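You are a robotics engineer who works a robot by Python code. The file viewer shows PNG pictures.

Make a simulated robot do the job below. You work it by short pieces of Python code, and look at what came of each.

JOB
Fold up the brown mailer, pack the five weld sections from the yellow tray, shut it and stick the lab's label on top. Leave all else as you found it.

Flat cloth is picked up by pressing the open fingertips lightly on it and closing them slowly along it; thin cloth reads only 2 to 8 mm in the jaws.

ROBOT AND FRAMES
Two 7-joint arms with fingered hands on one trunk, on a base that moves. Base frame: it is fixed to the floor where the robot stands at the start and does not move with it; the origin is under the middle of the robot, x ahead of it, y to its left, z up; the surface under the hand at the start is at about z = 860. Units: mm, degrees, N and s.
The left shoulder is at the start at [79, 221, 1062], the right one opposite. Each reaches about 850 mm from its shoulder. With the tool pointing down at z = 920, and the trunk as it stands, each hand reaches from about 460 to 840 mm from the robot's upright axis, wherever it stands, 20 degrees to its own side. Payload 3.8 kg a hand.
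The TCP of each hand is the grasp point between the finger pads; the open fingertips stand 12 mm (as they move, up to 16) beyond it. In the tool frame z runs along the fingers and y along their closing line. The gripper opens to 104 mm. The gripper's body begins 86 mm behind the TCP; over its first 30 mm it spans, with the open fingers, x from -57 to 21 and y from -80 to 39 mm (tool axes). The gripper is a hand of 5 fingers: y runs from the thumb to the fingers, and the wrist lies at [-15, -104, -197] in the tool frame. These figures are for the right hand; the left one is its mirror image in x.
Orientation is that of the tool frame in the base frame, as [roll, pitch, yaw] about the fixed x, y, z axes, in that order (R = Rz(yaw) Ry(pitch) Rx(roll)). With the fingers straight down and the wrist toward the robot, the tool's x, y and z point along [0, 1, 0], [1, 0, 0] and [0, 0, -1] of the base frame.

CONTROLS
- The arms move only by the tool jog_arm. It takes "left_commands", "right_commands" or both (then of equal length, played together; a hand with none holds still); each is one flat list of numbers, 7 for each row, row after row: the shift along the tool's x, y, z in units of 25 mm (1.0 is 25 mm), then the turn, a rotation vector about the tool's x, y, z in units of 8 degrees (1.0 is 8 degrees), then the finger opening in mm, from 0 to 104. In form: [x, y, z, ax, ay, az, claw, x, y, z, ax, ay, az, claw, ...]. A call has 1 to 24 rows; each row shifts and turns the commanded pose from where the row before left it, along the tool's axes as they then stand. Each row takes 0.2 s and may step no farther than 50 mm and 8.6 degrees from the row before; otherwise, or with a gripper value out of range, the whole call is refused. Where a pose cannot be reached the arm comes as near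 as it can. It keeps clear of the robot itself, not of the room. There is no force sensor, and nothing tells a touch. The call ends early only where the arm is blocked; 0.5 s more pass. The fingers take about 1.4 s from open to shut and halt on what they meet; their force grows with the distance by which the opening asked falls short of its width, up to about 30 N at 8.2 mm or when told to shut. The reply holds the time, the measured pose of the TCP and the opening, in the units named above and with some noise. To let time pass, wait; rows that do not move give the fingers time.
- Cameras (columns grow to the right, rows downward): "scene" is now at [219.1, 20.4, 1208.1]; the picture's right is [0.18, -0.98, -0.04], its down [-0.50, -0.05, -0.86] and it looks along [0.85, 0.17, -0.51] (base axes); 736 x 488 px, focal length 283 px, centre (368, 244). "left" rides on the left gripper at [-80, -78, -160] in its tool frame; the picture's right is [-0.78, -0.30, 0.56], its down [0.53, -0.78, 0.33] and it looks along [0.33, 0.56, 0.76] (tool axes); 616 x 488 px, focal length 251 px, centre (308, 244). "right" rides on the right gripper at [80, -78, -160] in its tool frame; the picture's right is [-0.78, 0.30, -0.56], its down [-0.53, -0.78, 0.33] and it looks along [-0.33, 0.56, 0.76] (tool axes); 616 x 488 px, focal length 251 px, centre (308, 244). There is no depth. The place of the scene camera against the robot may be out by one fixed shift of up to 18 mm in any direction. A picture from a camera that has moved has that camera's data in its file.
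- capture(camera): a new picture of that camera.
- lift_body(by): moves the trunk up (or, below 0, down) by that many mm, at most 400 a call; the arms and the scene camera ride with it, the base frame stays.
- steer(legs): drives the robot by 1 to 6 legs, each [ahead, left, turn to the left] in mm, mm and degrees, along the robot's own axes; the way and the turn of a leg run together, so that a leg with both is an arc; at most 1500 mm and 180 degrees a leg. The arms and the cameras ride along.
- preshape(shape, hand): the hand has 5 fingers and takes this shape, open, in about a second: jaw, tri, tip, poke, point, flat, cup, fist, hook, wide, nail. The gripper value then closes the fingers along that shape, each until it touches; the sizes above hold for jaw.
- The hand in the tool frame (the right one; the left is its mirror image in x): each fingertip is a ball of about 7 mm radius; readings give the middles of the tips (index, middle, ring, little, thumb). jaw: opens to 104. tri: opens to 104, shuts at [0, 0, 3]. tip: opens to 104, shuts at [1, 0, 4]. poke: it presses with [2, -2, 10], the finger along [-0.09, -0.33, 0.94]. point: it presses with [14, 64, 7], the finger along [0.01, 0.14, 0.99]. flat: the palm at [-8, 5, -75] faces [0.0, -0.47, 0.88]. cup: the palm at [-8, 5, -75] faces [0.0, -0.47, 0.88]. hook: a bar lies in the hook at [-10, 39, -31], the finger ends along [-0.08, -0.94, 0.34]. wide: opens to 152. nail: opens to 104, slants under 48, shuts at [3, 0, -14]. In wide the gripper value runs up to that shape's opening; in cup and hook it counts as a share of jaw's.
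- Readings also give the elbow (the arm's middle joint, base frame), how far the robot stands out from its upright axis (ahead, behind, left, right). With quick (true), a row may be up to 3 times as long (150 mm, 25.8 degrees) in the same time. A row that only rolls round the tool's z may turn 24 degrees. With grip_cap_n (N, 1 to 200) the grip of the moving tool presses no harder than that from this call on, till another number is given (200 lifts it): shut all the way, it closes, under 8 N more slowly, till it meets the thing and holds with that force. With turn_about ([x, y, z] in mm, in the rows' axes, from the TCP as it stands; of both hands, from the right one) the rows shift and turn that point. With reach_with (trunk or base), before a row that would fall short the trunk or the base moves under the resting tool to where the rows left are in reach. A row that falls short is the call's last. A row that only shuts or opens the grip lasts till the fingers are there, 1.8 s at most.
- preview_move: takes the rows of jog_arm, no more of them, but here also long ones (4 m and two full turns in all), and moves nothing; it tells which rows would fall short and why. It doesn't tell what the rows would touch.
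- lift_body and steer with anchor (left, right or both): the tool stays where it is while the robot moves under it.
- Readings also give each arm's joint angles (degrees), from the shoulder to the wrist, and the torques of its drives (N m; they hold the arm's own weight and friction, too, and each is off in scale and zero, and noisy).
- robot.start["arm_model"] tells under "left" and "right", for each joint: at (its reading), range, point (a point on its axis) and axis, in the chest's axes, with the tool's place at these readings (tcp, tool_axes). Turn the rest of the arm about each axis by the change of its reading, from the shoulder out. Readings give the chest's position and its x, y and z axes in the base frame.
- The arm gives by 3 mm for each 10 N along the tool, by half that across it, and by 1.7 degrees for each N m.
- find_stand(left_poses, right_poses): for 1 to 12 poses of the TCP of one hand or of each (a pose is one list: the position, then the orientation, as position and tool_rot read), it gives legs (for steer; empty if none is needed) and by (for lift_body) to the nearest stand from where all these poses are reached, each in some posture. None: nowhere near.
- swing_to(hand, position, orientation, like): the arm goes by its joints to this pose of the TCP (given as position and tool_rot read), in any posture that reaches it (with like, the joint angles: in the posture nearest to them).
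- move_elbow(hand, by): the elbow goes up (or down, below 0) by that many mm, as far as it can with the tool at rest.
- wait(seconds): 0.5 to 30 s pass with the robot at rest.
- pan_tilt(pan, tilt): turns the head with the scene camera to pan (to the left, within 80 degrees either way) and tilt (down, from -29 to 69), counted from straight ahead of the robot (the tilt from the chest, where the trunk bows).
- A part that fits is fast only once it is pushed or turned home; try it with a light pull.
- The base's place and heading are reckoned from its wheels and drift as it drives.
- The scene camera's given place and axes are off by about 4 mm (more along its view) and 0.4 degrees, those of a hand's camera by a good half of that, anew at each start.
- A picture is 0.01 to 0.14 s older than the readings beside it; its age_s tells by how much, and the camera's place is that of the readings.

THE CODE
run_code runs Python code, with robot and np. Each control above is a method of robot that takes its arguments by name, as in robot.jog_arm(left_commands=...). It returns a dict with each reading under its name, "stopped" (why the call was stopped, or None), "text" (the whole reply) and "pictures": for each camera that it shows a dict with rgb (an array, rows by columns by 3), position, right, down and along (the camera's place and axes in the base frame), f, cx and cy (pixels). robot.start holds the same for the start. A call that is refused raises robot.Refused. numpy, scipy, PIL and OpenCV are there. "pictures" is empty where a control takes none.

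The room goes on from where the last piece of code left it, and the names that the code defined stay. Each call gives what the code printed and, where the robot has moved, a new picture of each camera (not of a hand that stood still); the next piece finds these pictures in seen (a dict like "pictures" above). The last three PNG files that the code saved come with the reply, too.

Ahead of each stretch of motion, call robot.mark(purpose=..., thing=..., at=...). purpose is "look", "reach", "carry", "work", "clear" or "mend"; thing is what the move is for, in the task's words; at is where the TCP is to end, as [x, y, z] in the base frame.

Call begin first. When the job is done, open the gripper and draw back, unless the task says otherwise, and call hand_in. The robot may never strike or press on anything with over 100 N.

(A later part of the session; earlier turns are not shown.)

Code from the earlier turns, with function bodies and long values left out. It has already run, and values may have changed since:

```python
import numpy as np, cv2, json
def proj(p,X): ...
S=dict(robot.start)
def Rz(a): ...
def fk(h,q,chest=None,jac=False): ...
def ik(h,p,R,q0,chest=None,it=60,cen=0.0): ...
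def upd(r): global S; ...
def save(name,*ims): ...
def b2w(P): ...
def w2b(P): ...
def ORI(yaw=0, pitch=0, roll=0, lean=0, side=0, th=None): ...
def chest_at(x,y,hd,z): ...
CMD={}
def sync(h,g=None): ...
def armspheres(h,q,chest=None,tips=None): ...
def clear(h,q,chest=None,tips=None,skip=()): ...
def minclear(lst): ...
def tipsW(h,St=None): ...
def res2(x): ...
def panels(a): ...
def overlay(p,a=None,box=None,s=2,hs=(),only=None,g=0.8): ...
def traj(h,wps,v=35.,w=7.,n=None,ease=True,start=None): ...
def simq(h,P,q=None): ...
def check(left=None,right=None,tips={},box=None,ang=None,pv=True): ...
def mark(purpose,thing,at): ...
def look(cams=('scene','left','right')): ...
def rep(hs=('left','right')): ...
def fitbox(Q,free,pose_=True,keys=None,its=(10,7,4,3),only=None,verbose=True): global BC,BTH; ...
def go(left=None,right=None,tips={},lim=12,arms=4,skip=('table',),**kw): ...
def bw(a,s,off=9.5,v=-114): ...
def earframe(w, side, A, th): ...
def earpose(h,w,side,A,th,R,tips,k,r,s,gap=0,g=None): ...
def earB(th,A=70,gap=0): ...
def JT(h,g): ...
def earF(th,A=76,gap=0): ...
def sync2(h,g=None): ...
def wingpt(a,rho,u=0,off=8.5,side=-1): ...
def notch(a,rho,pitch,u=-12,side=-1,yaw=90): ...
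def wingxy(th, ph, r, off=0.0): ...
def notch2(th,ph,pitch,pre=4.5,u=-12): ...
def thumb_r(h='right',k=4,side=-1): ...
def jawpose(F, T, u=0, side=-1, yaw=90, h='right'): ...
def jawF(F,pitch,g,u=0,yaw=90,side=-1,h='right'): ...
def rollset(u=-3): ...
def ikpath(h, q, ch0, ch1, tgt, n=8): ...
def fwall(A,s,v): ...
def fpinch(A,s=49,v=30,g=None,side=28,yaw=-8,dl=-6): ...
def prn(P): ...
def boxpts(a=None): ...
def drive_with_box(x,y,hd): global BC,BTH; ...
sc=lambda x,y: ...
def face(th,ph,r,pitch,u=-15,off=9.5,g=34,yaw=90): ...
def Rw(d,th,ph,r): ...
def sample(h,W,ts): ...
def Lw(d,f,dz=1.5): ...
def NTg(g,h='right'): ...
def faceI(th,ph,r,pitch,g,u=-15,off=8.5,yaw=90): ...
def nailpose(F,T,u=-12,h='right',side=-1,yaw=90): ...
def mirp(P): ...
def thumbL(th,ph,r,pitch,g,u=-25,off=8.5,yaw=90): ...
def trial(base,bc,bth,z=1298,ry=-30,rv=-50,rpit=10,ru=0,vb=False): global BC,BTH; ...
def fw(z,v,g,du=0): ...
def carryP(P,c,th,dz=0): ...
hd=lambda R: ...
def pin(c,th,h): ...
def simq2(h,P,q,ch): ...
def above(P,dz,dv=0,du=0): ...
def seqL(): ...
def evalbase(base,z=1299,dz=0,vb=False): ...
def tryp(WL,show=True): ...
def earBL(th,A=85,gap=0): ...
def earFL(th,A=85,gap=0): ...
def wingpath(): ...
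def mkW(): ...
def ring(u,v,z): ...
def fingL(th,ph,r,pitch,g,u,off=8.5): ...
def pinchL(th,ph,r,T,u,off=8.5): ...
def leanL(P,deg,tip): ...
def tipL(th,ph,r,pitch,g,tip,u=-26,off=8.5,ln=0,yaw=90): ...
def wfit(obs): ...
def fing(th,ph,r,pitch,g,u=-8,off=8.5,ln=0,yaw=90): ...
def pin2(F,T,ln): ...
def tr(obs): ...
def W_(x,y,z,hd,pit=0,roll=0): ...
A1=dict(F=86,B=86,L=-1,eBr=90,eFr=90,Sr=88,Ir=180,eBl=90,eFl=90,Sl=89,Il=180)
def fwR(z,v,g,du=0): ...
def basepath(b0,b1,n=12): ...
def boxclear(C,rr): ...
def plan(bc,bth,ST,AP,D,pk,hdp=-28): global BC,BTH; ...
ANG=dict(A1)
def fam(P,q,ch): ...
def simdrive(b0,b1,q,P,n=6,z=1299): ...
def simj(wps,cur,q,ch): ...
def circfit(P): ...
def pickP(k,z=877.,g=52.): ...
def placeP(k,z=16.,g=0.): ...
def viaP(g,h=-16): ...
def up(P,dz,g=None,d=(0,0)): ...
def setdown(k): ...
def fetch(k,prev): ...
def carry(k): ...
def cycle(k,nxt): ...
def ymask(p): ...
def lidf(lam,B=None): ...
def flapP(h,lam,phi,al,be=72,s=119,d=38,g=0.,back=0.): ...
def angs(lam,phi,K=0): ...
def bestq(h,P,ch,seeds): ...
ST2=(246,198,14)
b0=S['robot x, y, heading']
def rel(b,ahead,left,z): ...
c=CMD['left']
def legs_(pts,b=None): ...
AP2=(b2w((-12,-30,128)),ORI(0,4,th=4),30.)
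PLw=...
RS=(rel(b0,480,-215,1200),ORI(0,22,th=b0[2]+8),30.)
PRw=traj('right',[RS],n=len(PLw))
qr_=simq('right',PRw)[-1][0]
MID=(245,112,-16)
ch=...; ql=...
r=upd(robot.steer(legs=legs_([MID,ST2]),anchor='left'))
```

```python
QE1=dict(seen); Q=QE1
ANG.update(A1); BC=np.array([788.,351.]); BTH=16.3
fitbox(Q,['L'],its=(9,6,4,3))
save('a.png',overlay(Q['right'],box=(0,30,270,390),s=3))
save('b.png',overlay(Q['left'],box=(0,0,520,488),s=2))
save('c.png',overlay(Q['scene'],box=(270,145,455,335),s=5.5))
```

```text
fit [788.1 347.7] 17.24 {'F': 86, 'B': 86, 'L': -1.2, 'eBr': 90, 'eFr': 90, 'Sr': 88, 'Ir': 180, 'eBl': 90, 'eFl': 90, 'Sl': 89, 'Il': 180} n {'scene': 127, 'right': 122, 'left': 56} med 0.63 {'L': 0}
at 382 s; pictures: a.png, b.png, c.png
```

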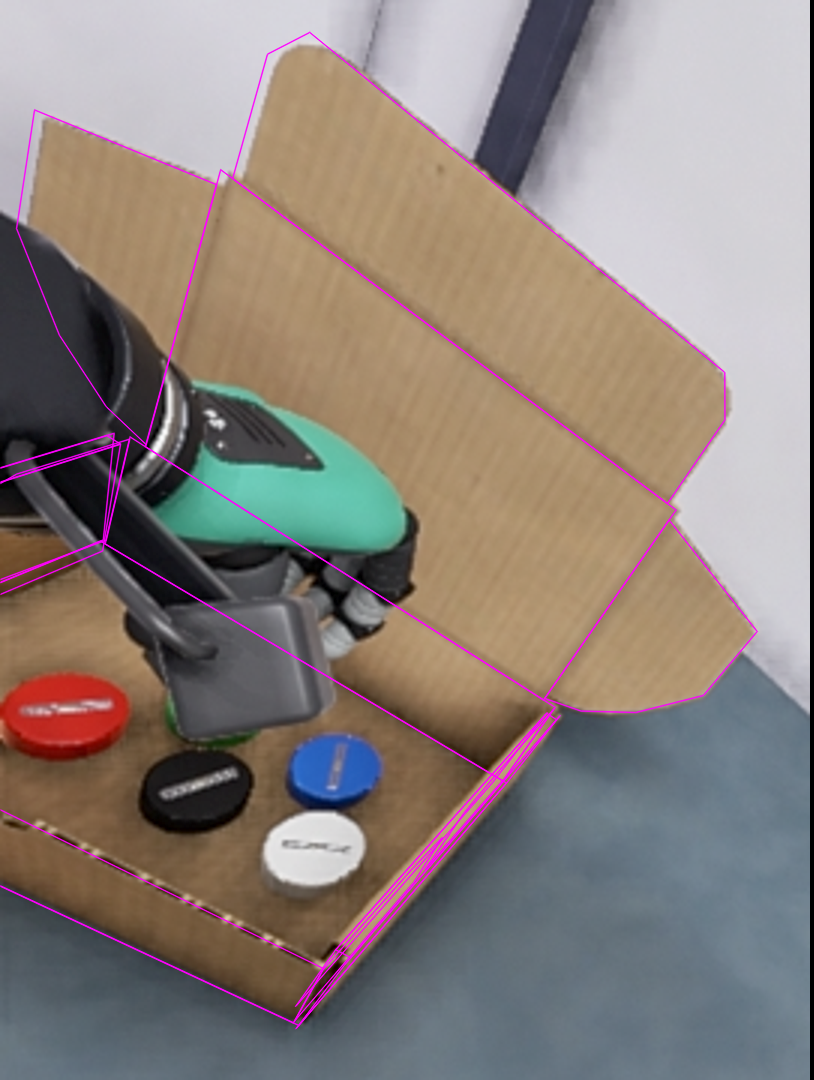

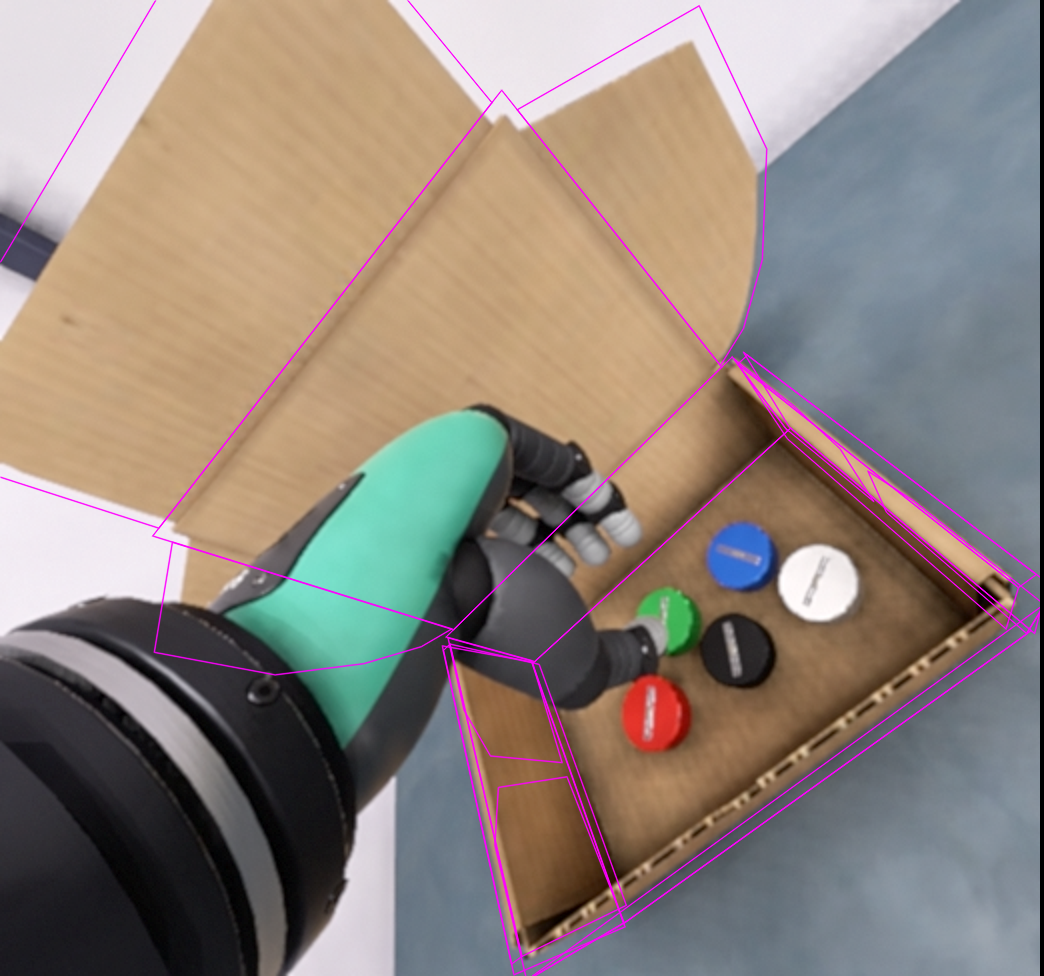

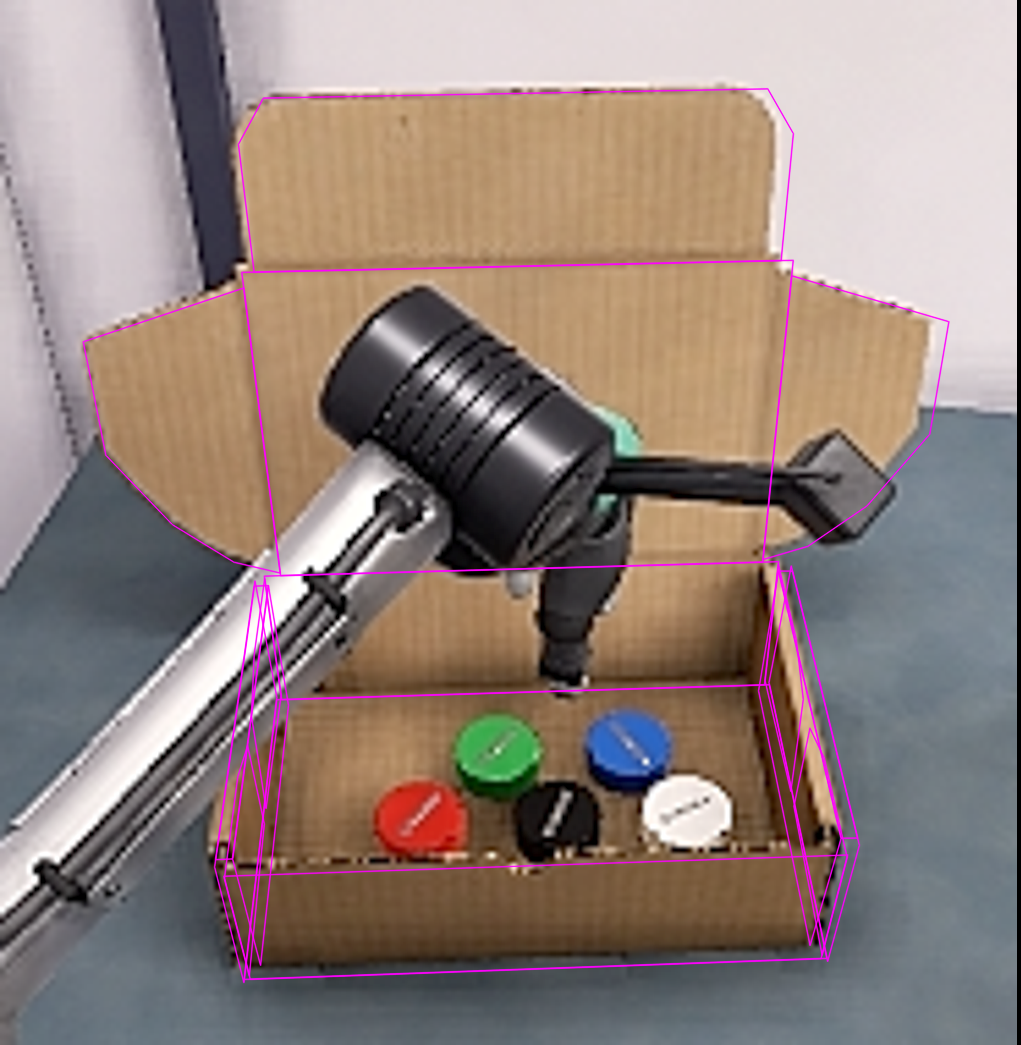

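```python
X,res=tr([(Q['right'],(251.5,240.5)),(Q['left'],(346,21)),(Q['scene'],(439.1,202.8))]); print('R corner',w2b(X).round(1),res)
X,res=tr([(Q['right'],(14.3,70)),(Q['scene'],(285.3,206.3))]); print('L corner',w2b(X).round(1),res)
X,res=tr([(Q['right'],(224,203)),(Q['left'],(259,65)),(Q['scene'],(413,194.5))]); print('R notch',w2b(X).round(1),res)
X,res=tr([(Q['right'],(73.5,91.5)),(Q['left'],(93,269)),(Q['scene'],(313.8,196.3))]); print('L notch',w2b(X).round(1),res)
BC=b2w((7,3,0))[:2]
fitbox(Q,['L'],its=(9,6,4,3))
save('a.png',overlay(Q['right'],box=(0,30,270,390),s=3))
save('b.png',overlay(Q['left'],box=(0,0,520,488),s=2))
save('c.png',overlay(Q['scene'],box=(270,145,455,335),s=5.5))
```

```text
R corner [ 115.1 -181.8  189.9] [array([ 0.3, -1.2]), array([-1.1,  0.4]), array([0.6, 1. ])]
L corner [100.7 181.9 200.3] [array([ 0.6, -1.3]), array([0.2, 0.8])]
R notch [ 112.2 -112.   218.5] [array([ 0. , -0.3]), array([ 1.2, -2.4]), array([-0.7,  0.3])]
L notch [106.1 115.6 222.2] [array([1.2, 0.7]), array([-1.9, -0.6]), array([-0.4,  0.7])]
fit [795.6 350.7] 17.12 {'F': 86, 'B': 86, 'L': 1.5, 'eBr': 90, 'eFr': 90, 'Sr': 88, 'Ir': 180, 'eBl': 90, 'eFl': 90, 'Sl': 89, 'Il': 180} n {'scene': 132, 'right': 105, 'left': 82} med 0.72 {'L': 0}
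at 382 s; pictures: a.png, b.png, c.png
```

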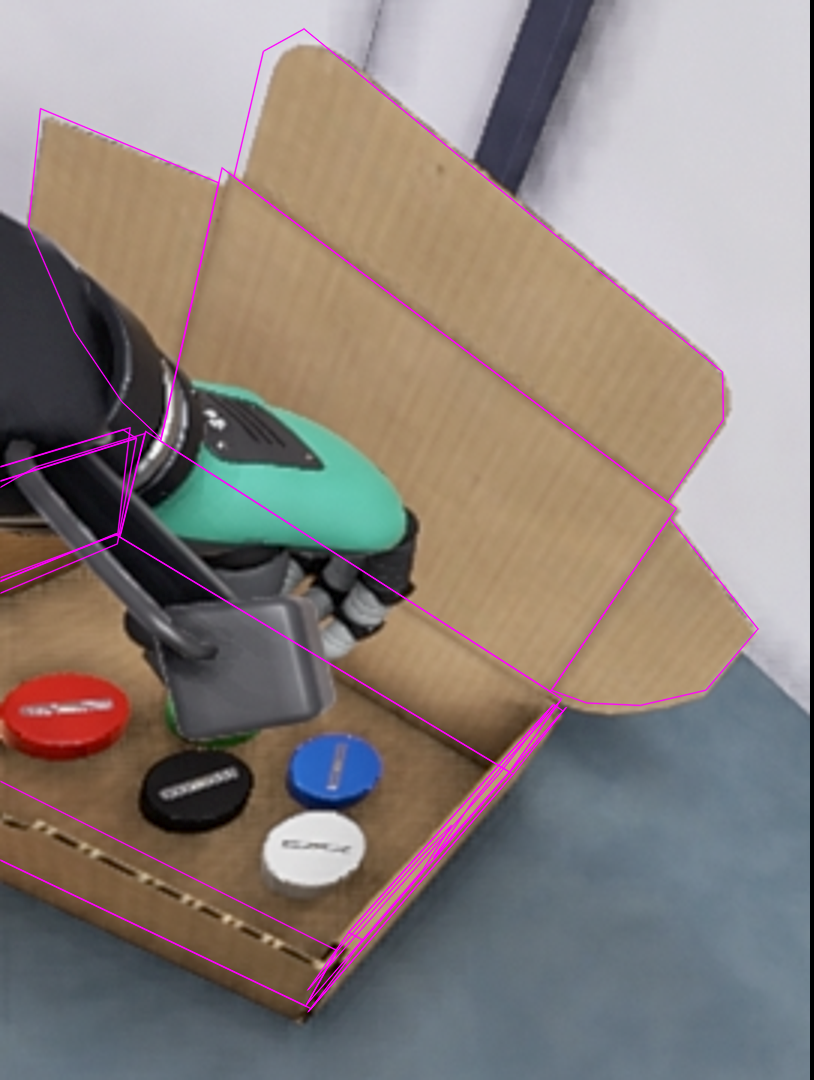

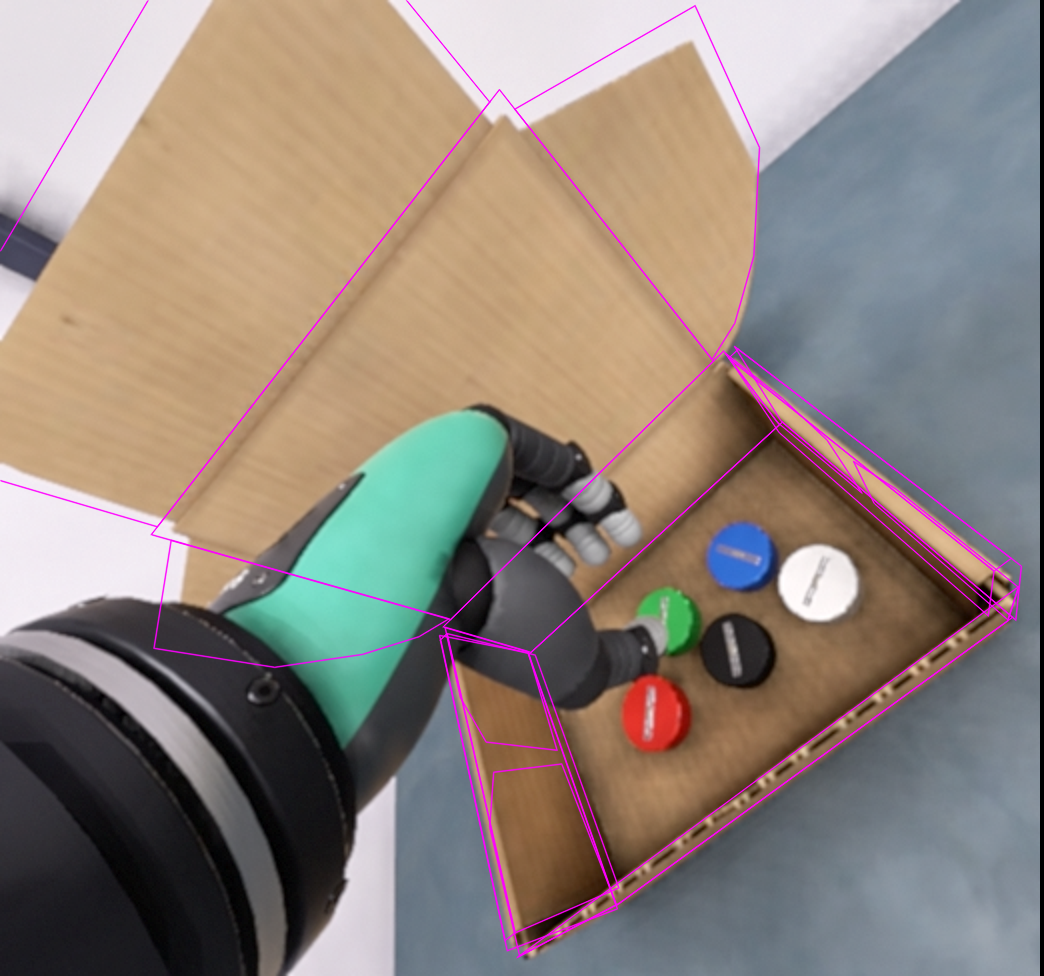

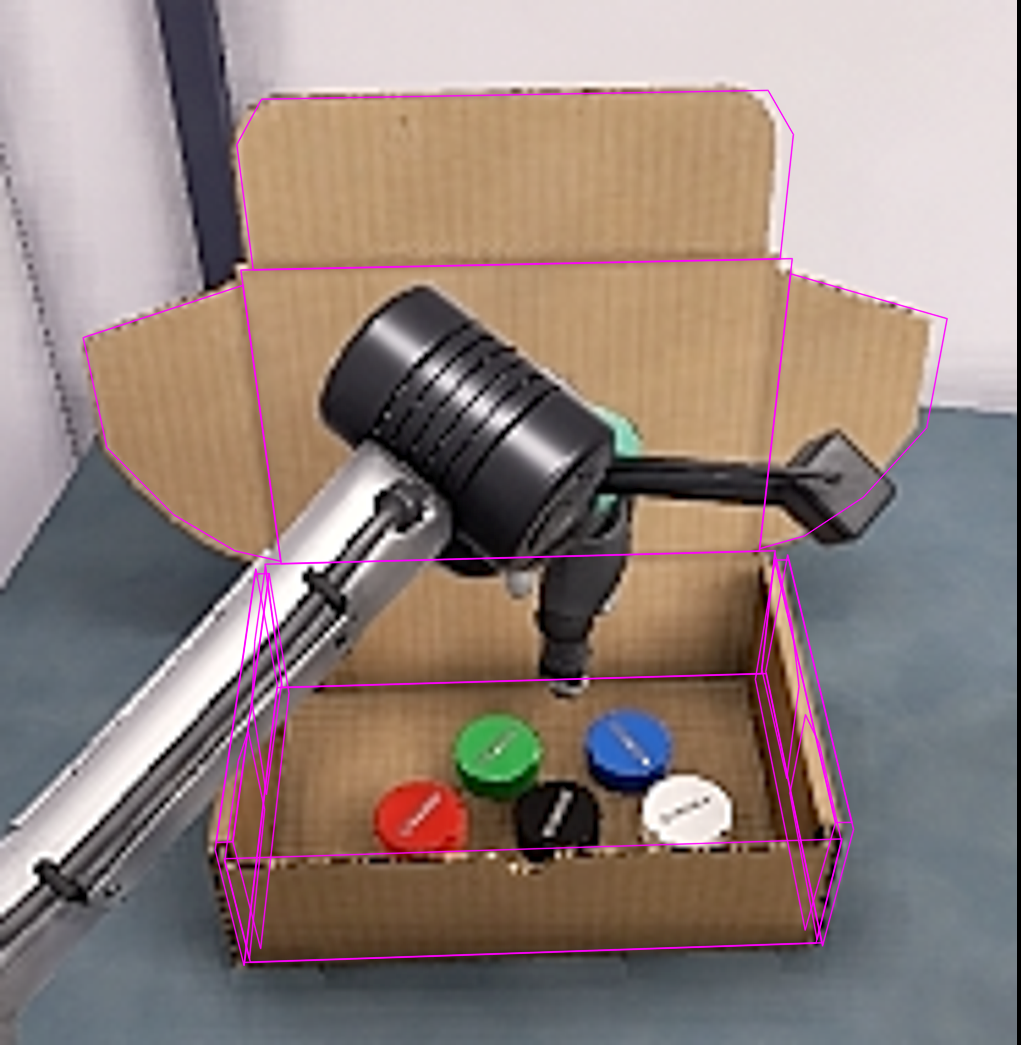

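```python
for L0,keys in ((-6,None),(-9,None),(-6,['left']),(-6,['right']),(-6,['scene'])):
    BC=np.array([792.,351.5]); BTH=16.8; ANG.update(A1); ANG['L']=L0
    fitbox(Q,['L'],keys=keys,its=(12,9,6,4,3))
BC=np.array([792.,351.5]); BTH=16.8; ANG.update(A1); ANG['L']=-6
fitbox(Q,['L'],its=(12,9,6,4,3))
save('a.png',overlay(Q['right'],box=(0,30,270,390),s=3))
save('b.png',overlay(Q['left'],box=(0,0,520,488),s=2))
save('c.png',overlay(Q['scene'],box=(270,145,455,335),s=5.5))
```

```text
fit [795.6 350.6] 17.11 {'F': 86, 'B': 86, 'L': 1.5, 'eBr': 90, 'eFr': 90, 'Sr': 88, 'Ir': 180, 'eBl': 90, 'eFl': 90, 'Sl': 89, 'Il': 180} n {'scene': 133, 'right': 109, 'left': 83} med 0.71 {'L': 0}
fit [795.6 350.6] 17.12 {'F': 86, 'B': 86, 'L': 1.5, 'eBr': 90, 'eFr': 90, 'Sr': 88, 'Ir': 180, 'eBl': 90, 'eFl': 90, 'Sl': 89, 'Il': 180} n {'scene': 133, 'right': 108, 'left': 83} med 0.77 {'L': 0}
fit [795.8 349.9] 17.06 {'F': 86, 'B': 86, 'L': -9.4, 'eBr': 90, 'eFr': 90, 'Sr': 88, 'Ir': 180, 'eBl': 90, 'eFl': 90, 'Sl': 89, 'Il': 180} n {'left': 102} med 0.27 {'L': 0}
fit [788.  347.8] 16.44 {'F': 86, 'B': 86, 'L': -1.7, 'eBr': 90, 'eFr': 90, 'Sr': 88, 'Ir': 180, 'eBl': 90, 'eFl': 90, 'Sl': 89, 'Il': 180} n {'right': 126} med 0.53 {'L': 0}
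fit [795.4 351.4] 17.85 {'F': 86, 'B': 86, 'L': 1.6, 'eBr': 90, 'eFr': 90, 'Sr': 88, 'Ir': 180, 'eBl': 90, 'eFl': 90, 'Sl': 89, 'Il': 180} n {'scene': 133} med 0.7 {'L': 0}
fit [795.6 350.6] 17.11 {'F': 86, 'B': 86, 'L': 1.5, 'eBr': 90, 'eFr': 90, 'Sr': 88, 'Ir': 180, 'eBl': 90, 'eFl': 90, 'Sl': 89, 'Il': 180} n {'scene': 133, 'right': 109, 'left': 83} med 0.71 {'L': 0}
at 382 s; pictures: a.png, b.png, c.png
```

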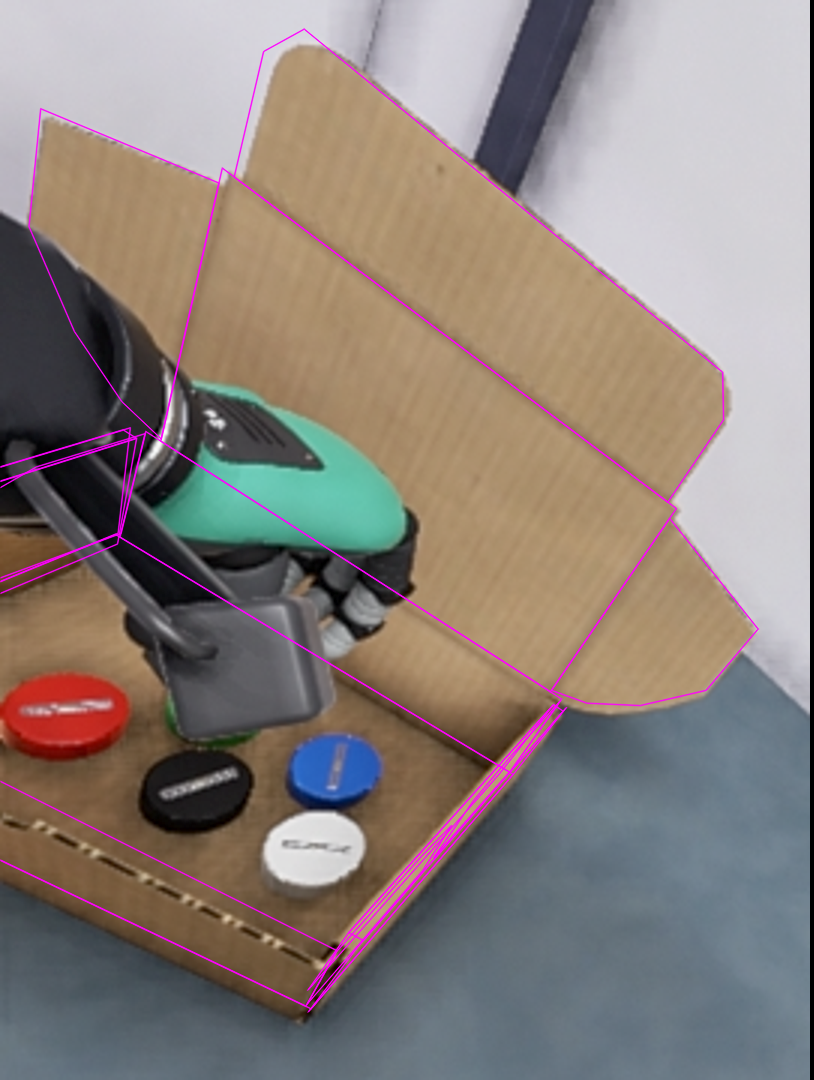

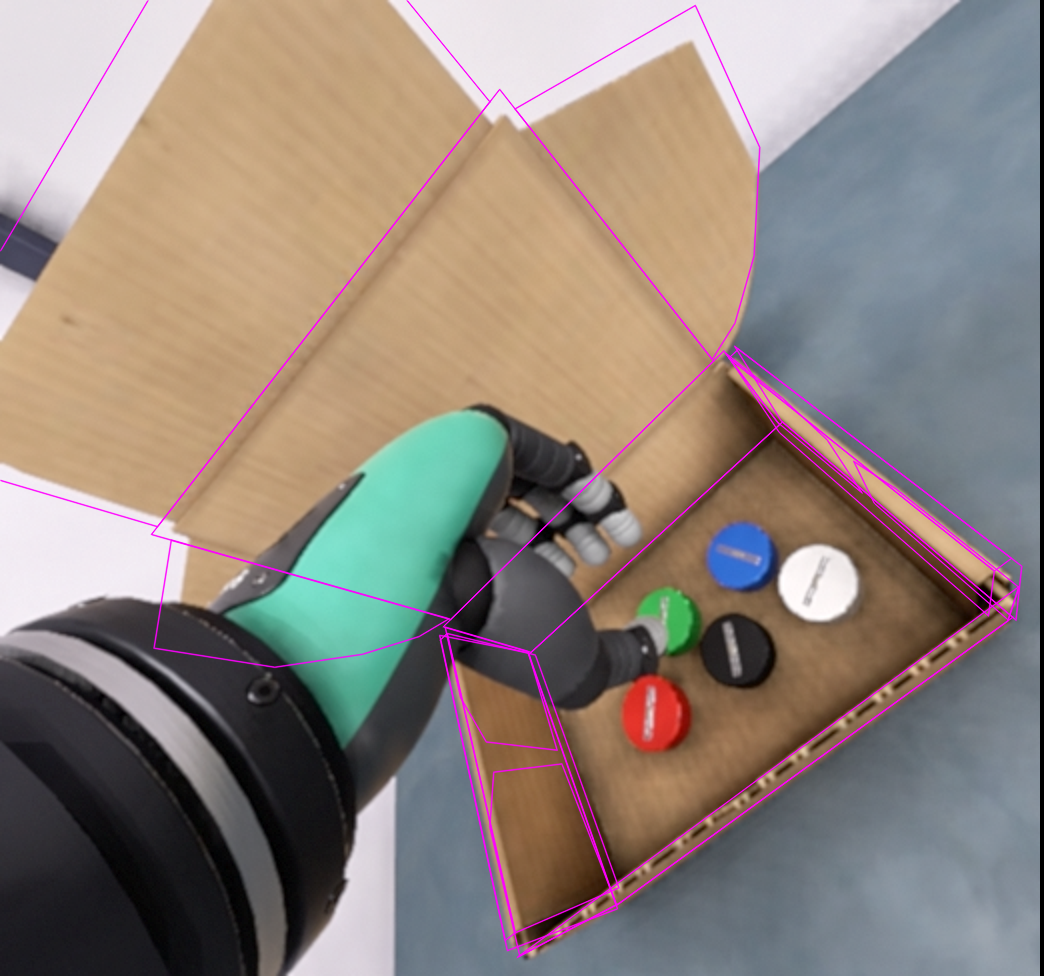

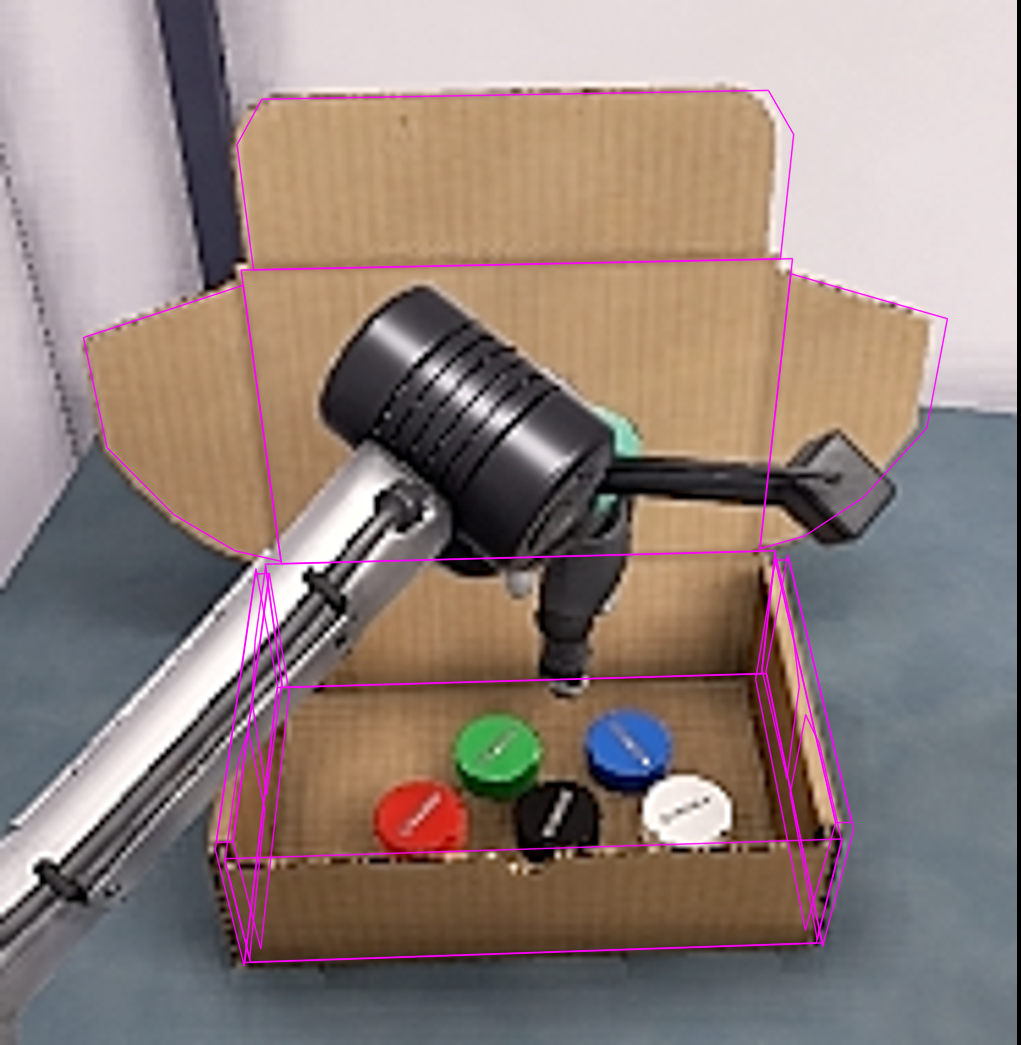

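```python
Q=QE1=look()
for L0,keys in ((-2,['left']),(-2,['right']),(-2,['scene']),(-2,None)):
    BC=np.array([792.,351.5]); BTH=16.8; ANG.update(A1); ANG['L']=L0
    fitbox(Q,['L'],keys=keys,its=(12,9,6,4,3))
X,res=tr([(Q['right'],(251.5,240.5)),(Q['left'],(346,21)),(Q['scene'],(439.1,202.8))]); print('R corner',w2b(X).round(1),res)
X,res=tr([(Q['right'],(14.3,70)),(Q['scene'],(285.3,206.3))]); print('L corner',w2b(X).round(1),res)
X,res=tr([(Q['right'],(224,203)),(Q['left'],(259,65)),(Q['scene'],(413,194.5))]); print('R notch',w2b(X).round(1),res)
X,res=tr([(Q['right'],(73.5,91.5)),(Q['left'],(93,269)),(Q['scene'],(313.8,196.3))]); print('L notch',w2b(X).round(1),res)
print(panels(ANG)['Dr'].round(1))
save('a.png',overlay(Q['right'],box=(0,30,270,390),s=3))
save('b.png',overlay(Q['left'],box=(0,0,520,488),s=2))
save('c.png',overlay(Q['scene'],box=(270,145,455,335),s=5.5))
```

```text
fit [792.9 350.8] 17.03 {'F': 86, 'B': 86, 'L': -1.7, 'eBr': 90, 'eFr': 90, 'Sr': 88, 'Ir': 180, 'eBl': 90, 'eFl': 90, 'Sl': 89, 'Il': 180} n {'left': 126} med 0.48 {'L': 0}
fit [787.2 349. ] 16.72 {'F': 86, 'B': 86, 'L': -1.4, 'eBr': 90, 'eFr': 90, 'Sr': 88, 'Ir': 180, 'eBl': 90, 'eFl': 90, 'Sl': 89, 'Il': 180} n {'right': 123} med 0.52 {'L': 0}
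fit [792.7 349.6] 17.23 {'F': 86, 'B': 86, 'L': 0.6, 'eBr': 90, 'eFr': 90, 'Sr': 88, 'Ir': 180, 'eBl': 90, 'eFl': 90, 'Sl': 89, 'Il': 180} n {'scene': 136} med 0.45 {'L': 0}
fit [792.7 350.8] 16.91 {'F': 86, 'B': 86, 'L': 0.5, 'eBr': 90, 'eFr': 90, 'Sr': 88, 'Ir': 180, 'eBl': 90, 'eFl': 90, 'Sl': 89, 'Il': 180} n {'scene': 123, 'left': 104, 'right': 123} med 0.62 {'L': 0}
R corner [  92.  -179.4  202.9] [array([ 0.1, -0.6]), array([ 0.4, -0. ]), array([0.1, 0.3])]
L corner [ 89.8 178.1 203.1] [array([ 0.6, -1.4]), array([0.2, 0.8])]
R notch [  89.5 -113.2  229.7] [array([-0.2,  0.1]), array([ 1.2, -1.9]), array([-0.6, -0.1])]
L notch [ 92.5 109.9 228.3] [array([ 1.5, -0.2]), array([-0. ,  1.8]), array([0.1, 0.1])]
[[  85.  -112.5   80.8]
 [  85.5 -133.    87.8]
 [  86.8 -158.   109.8]
 [  89.1 -181.5  147.7]
 [  92.5 -181.5  203.6]
 [  93.9 -112.5  226.5]]
at 382 s; pictures: a.png, b.png, c.png
```

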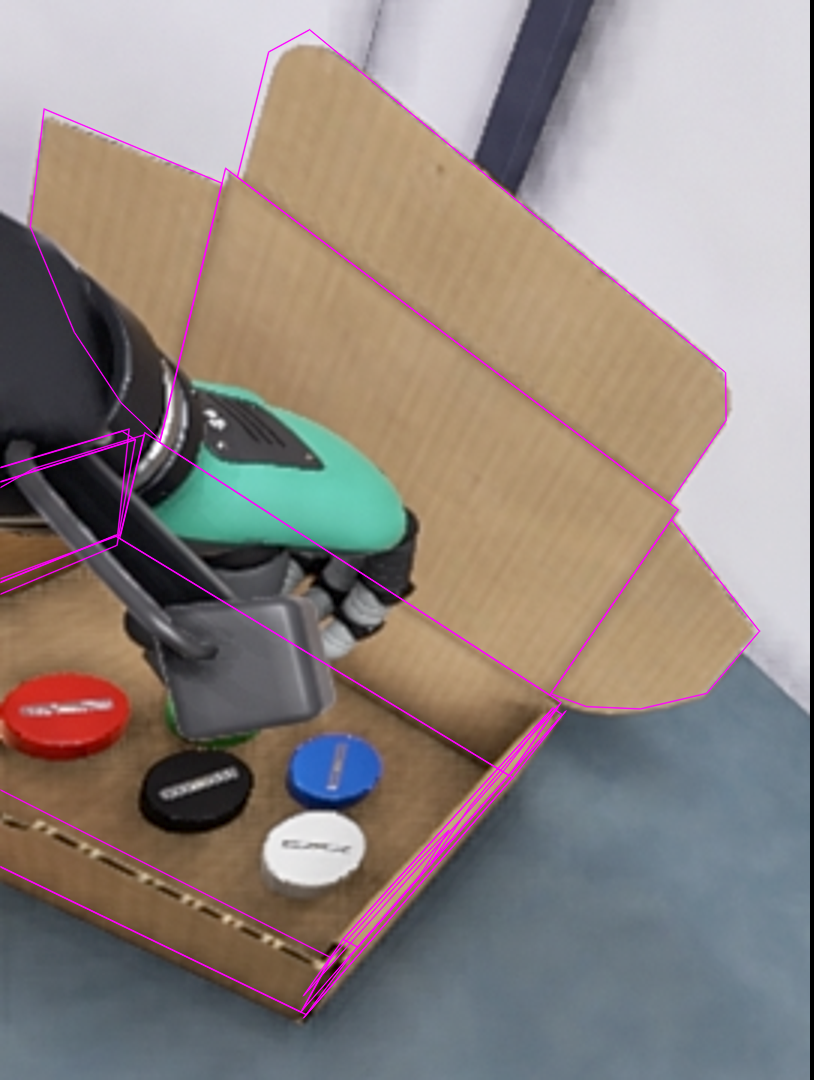

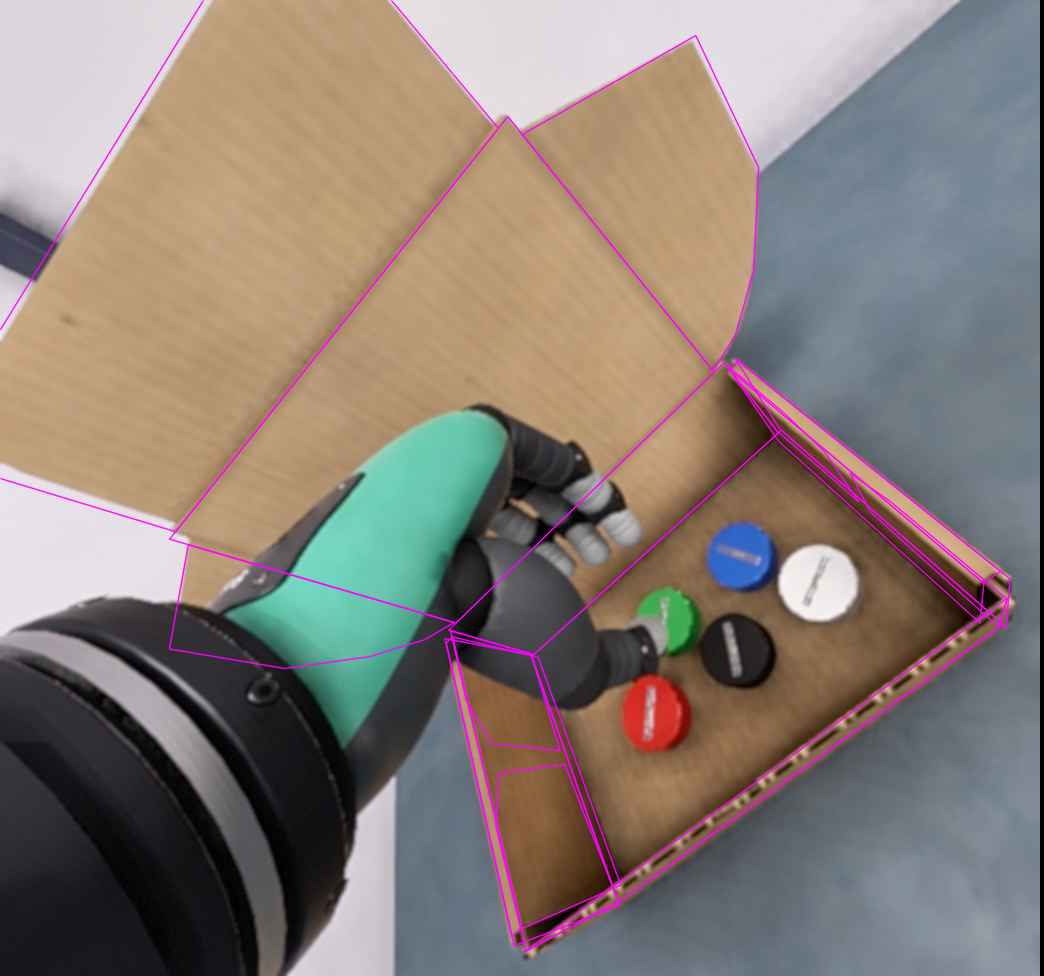

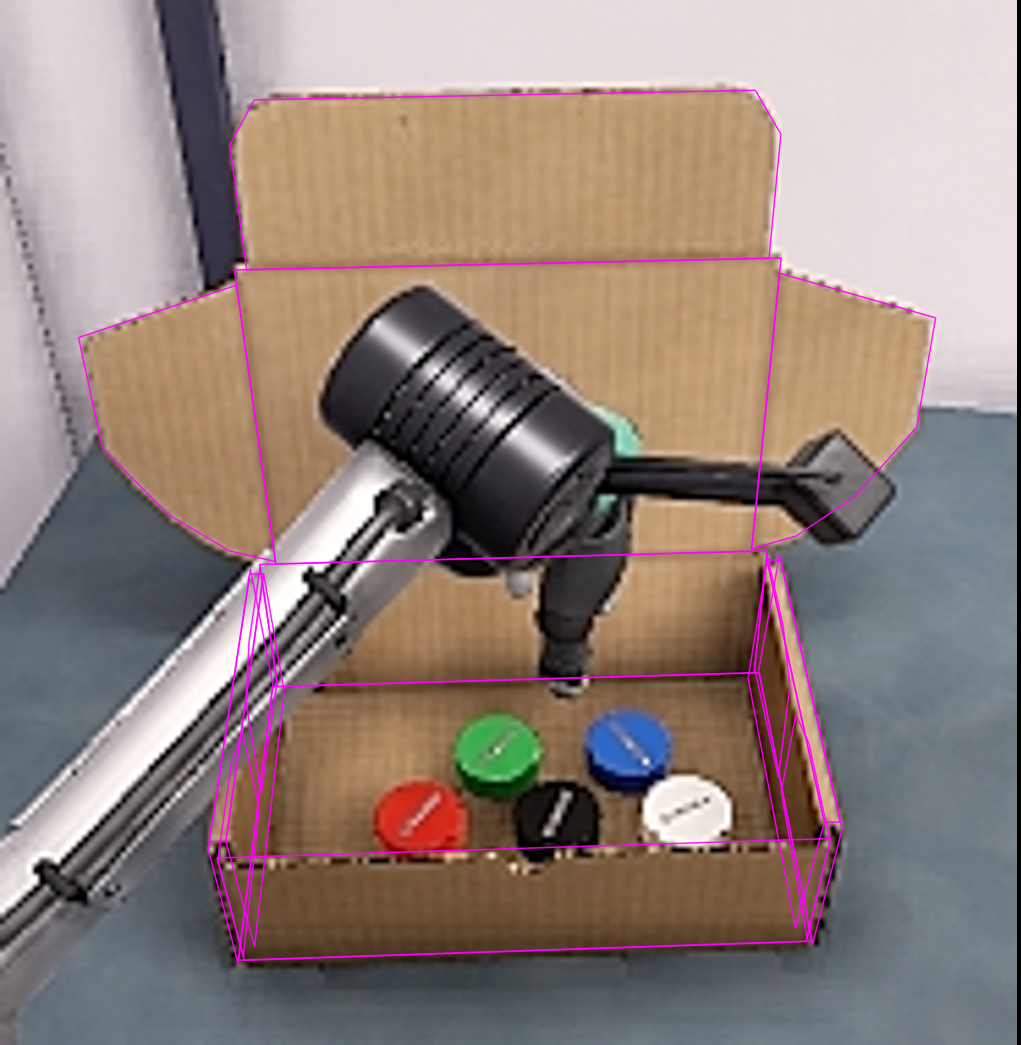

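```python
BC=b2w((-1.5,0,0))[:2]; ANG['L']=-.3; LAM0=-4.3
FP=dict(be=68,s=121,d=36)
def alpha(phi): return float(np.interp(phi,[0,25,50,75,96],[10,4,-5,-13,-19]))
def approach(h):
    pre=flapP(h,LAM0,0,10,g=30.,back=42,**FP); X=w2b(pre[0])
    if h=='left': W=[(b2w((-5,30,185)),ORI(0,6,-5,th=10),30.),(b2w((35,X[1]-25,X[2]+2)),pre[1],30.),pre]
    else: W=[(b2w((50,X[1]-8,X[2]+25)),pre[1],30.),pre]
    return W
def foldseq(h,steps): return [flapP(h,l,f,alpha(f),**FP) for l,f in steps]
ST1=[(LAM0+f/96*3,f) for f in np.linspace(0,96,17)[1:]]
ST2_=[(l,96-max(0,l-20)/30*3) for l in np.linspace(LAM0+3,50,12)[1:]]
for z in (1299,1350):
  ch=chest_at(*S['robot x, y, heading'],z); print('chest',z)
  for h in('left','right'):
    q=np.array(S[h+'_joint angles']); 
    if z!=1299: q=ik(h,CMD[h][0]+[0,0,z-1299],CMD[h][1],q,ch)[0]
    st=(CMD[h][0]+[0,0,z-1299],CMD[h][1],30.)
    for nm,P in (('app',traj(h,approach(h),start=st)),('pin',[flapP(h,LAM0,0,10,**FP)]),('fold',foldseq(h,ST1)),('lid',foldseq(h,ST2_))):
        sq=simq2(h,P,q,ch); q=sq[-1][0]
        print('  ',h[0],nm,q.round(),'q6min',round(min(s[0][5] for s in sq)),round(max(s[1] for s in sq)),sq[-1][3][3].round(),{k:min(clear(h,s[0],ch,tips=JT(h,10))[k] for s in sq)[0] for k in('card','wall','printer')})
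```

```text
chest 1299
   l app [ 47.  15. -12.  79.  29. -75.  23.] q6min -84 0 [ 402.  541. 1122.] {'card': 260, 'wall': 123, 'printer': 196}
   l pin [ 43.  13. -13.  79.  27. -71.  24.] q6min -71 0 [ 392.  531. 1105.] {'card': 501, 'wall': 133, 'printer': 337}
   l fold [  48.  -10.  -14.   73.  -23. -108.  109.] q6min -108 0 [ 440.  419. 1125.] {'card': 417, 'wall': 138, 'printer': 245}
   l lid [  2.   8. -33. 106. -55. -64. 153.] q6min -107 0 [ 226.  450. 1008.] {'card': 364, 'wall': 201, 'printer': 143}
   r app [ 59.  30. -40.  74.  51. -63.  33.] q6min -72 0 [ 577.  -75. 1179.] {'card': 50, 'wall': 521, 'printer': 228}
   r pin [ 56.  29. -41.  74.  48. -59.  35.] q6min -59 0 [ 570.  -71. 1162.] {'card': 39, 'wall': 507, 'printer': 212}
   r fold [  58.    7.  -40.   70.   11. -108.  125.] q6min -108 0 [ 570.   42. 1159.] {'card': 43, 'wall': 430, 'printer': 169}
   r lid [ 23.  29. -57. 105. -37. -78. 169.] q6min -107 0 [ 459.  -95. 1056.] {'card': 86, 'wall': 436, 'printer': 56}
chest 1350
   l app [ 43.  16. -16.  72.  31. -66.  23.] q6min -75 0 [ 381.  540. 1170.] {'card': 272, 'wall': 118, 'printer': 215}
   l pin [ 40.  14. -17.  71.  29. -62.  23.] q6min -62 0 [ 375.  530. 1157.] {'card': 501, 'wall': 133, 'printer': 366}
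   l fold [  44.   -9.  -14.   65.  -22. -100.  112.] q6min -100 0 [ 422.  418. 1172.] {'card': 417, 'wall': 137, 'printer': 280}
   l lid [  1.   7. -32.  94. -60. -59. 161.] q6min -99 0 [ 221.  441. 1061.] {'card': 364, 'wall': 209, 'printer': 143}
   r app [ 55.  28. -42.  66.  51. -55.  30.] q6min -69 0 [ 561.  -67. 1221.] {'card': 80, 'wall': 521, 'printer': 260}
   r pin [ 52.  26. -43.  65.  48. -51.  31.] q6min -51 0 [ 554.  -60. 1206.] {'card': 66, 'wall': 507, 'printer': 244}
   r fold [  53.    4.  -40.   63.    8. -100.  125.] q6min -100 0 [ 548.   47. 1201.] {'card': 69, 'wall': 430, 'printer': 208}
   r lid [ 14.  21. -50.  94. -46. -67. 171.] q6min -99 0 [ 415.  -72. 1086.] {'card': 126, 'wall': 436, 'printer': 56}
at 382 s; pictures: none, as the robot has not moved
```

```python
preL=approach('left')[-1]
mark('reach','brown mailer dust flaps',preL[0])
r=upd(robot.lift_body(by=45)); print(r['stopped']); sync('left',30.); sync('right',30.)
r=upd(robot.move_elbow(hand='right',by=-120)); print(r['stopped']); rep()
X=w2b(preL[0])
WL=[(b2w((25,X[1]-35,X[2]+0)),preL[1],30.),preL]
PLa=traj('left',WL,v=32); PRa=traj('right',approach('right'),n=len(PLa))
if len(PRa)>len(PLa): PLa=traj('left',WL,n=len(PRa))
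check(left=PLa,right=PRa,box=True)
for h,P in (('left',PLa),('right',PRa)):
    P=P+[flapP(h,LAM0,0,10,**FP)]+foldseq(h,ST1)+foldseq(h,ST2_); sq=simq(h,P); qs=np.array([s[0] for s in sq]); print(h,qs.min(0).round(),qs.max(0).round(),minclear([clear(h,s[0],tips=JT(h,10)) for s in sq]))
```

```text
None
None
L box [-13.5 -25.2 171.9] err [0.2 0.1 0.5] [ 1.  -0.2  0.7] rot [ 0.2 -0.  -0. ] g 29.9 q [ 32.  -3. -32.  87.  -2. -78.  24.] elb [ 375.  435. 1110.]
    tips [  6.7 -35.8 169.6] [ 11.2 -18.9 169.4] [ 13.7  -2.6 173.8] [ 18.4  12.1 186.1] [-35.  -19.5 167. ] tq [14.07, -5.1, 1.38, 6.85, -0.21, 0.88, 0.02]
R box [ -95.1 -220.2  385. ] err [-0.6 -0.9  0.9] [-0.2 -1.3  1.1] rot [ 0.  -0.1  0. ] g 30.7 q [ 25.  25.  -1. 133.  26. -94.  14.] elb [ 479.  -92. 1116.]
    tips [ -72.9 -211.7  390.3] [ -71.1 -228.7  390.2] [ -71.2 -246.   393.5] [ -72.  -260.2  405.4] [-115.7 -222.6  374. ] tq [11.26, 4.75, 2.36, 3.53, -0.29, 0.89, 0.15]
t 384.6 chest [219.7, 192.0, 1345.4]
left 9 rows; ikerr 0.0 margin [ 95.  22. 117.  46. 142.  34. 148.] q end [ 41.   8.  -4.  77.  22. -72.  16.] elbow [ 397.  506. 1146.]
    {'table': (171, 'thumb', 0), 'printer': (211, 'thumb', 0), 'label': (243, 'thumb', 0), 'card': (276, 'cam', 0), 'wall': (125, 'wrist', 8)}
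right 9 rows; ikerr 0.0 margin [ 91.  32. 139.  14. 137.  22. 154.] q end [ 45.   9.  -8.  71.  26. -70.  14.] elbow [ 542.    8. 1160.]
    {'table': (194, 'upper', 1), 'printer': (156, 'upper', 4), 'label': (165, 'upper', 4), 'card': (78, 'fore', 7), 'wall': (521, 'cam', 8)}
    arms apart (121, 'cam', 'thumb', 0)
    box left {}
    box right {}
    preview: every row is in reach | left fingertips at the last pose, as now bent (base frame): [[859.0, 539.0, 1105.0], [854.0, 554.0, 1099.0], [849.0, 570.0, 1096.0], [843.0, 588.0, 1102.0], [815.0, 529.0, 1100.0]] | right fingertips at the last pose, as now bent (base frame): [[952.0, 233.0, 1106.0], [956.0, 218.0, 1100.0], [960.0, 201.0, 1097.0], [966.0, 184.0, 1103.0], [909.0, 217.0, 1101.0]]
left [ -5. -18. -30.  70. -68. -99.  16.] [ 43.   8.  -4. 103.  22. -49. 154.] {'table': (86, 'f3', 36), 'printer': (143, 'wrist', 36), 'label': (157, 'wrist', 36), 'card': (276, 'cam', 0), 'wall': (125, 'wrist', 8)}
right [ -3. -16. -24.  68. -63. -98.  14.] [ 45.  24.  -2. 130.  27. -47. 153.] {'table': (86, 'f3', 36), 'printer': (56, 'palm', 36), 'label': (71, 'wrist', 36), 'card': (78, 'fore', 7), 'wall': (430, 'wrist', 25)}
at 385 s; pictures: scene, right, left
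```

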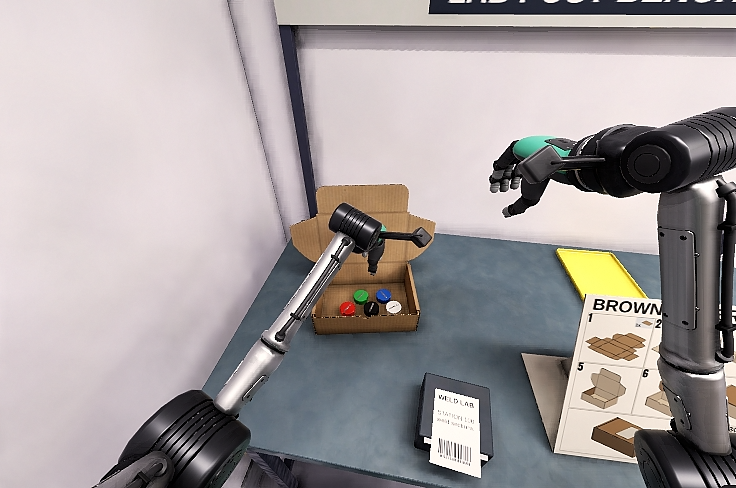

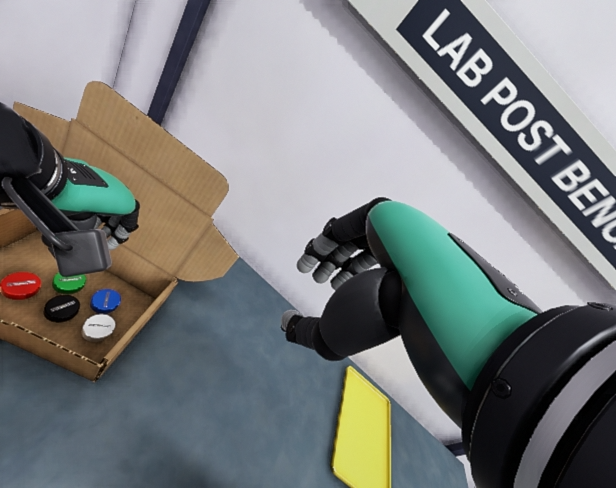

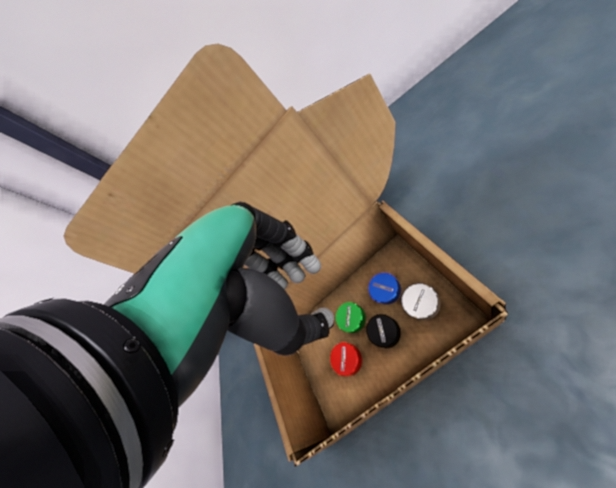

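```python
r=go(left=PLa,right=PRa)
Q=look(); fitbox(Q,['L'],its=(7,4,3))
def tipdots(p,im,box,s):
    for h in('left','right'):
        T=tipsW(h)
        for t,X in zip(proj(p,T),T):
            if (X-p['position'])@p['along']>20: cv2.circle(im,(int((t[0]-box[0])*s),int((t[1]-box[1])*s)),3,(0,255,255),-1)
    return im
def ov(p,box,s,a=None): return tipdots(p,overlay(p,a,box=box,s=s),box,s)
save('a.png',ov(Q['left'],(200,130,500,430),2.6),ov(Q['right'],(116,130,416,430),2.6))
```

```text
L box [ 99.1 165.1 243.3] err [3.2 0.2 1.9] [ 1.9 -1.   0.6] rot [ 0.3 -0.  -0.3] g 29.9 q [ 43.  17. -15.  76.  31. -68.  24.] elb [ 388.  547. 1159.]
    tips [121.2 159.3 243.9] [121.8 175.3 237.3] [120.4 192.2 235.2] [121.3 211.1 240.9] [ 76.3 162.9 239. ] tq [16.54, 0.38, 2.62, 6.62, 0.04, 0.95, 0.04]
R box [  96.6 -164.8  245. ] err [0.1 1.7 3. ] [ 0.1 -0.3  3. ] rot [-0.2 -0.2 -0.1] g 30.7 q [ 46.  13. -14.  72.  31. -68.  18.] elb [ 547.  -10. 1164.]
    tips [ 120.4 -159.3  246.1] [ 119.9 -175.1  239.6] [ 118.5 -192.4  236.7] [ 119.2 -210.   242.6] [  73.7 -162.6  240.5] tq [17.86, 1.98, 2.15, 6.07, 0.14, 0.89, 0.06]
t 387.5 chest [219.8, 192.0, 1345.0]
fit [789.2 349.3] 17.22 {'F': 86, 'B': 86, 'L': -2.3, 'eBr': 90, 'eFr': 90, 'Sr': 88, 'Ir': 180, 'eBl': 90, 'eFl': 90, 'Sl': 89, 'Il': 180} n {'scene': 187, 'left': 74, 'right': 73} med 0.75 {'L': 0}
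at 388 s; pictures: scene, right, left, a.png
```

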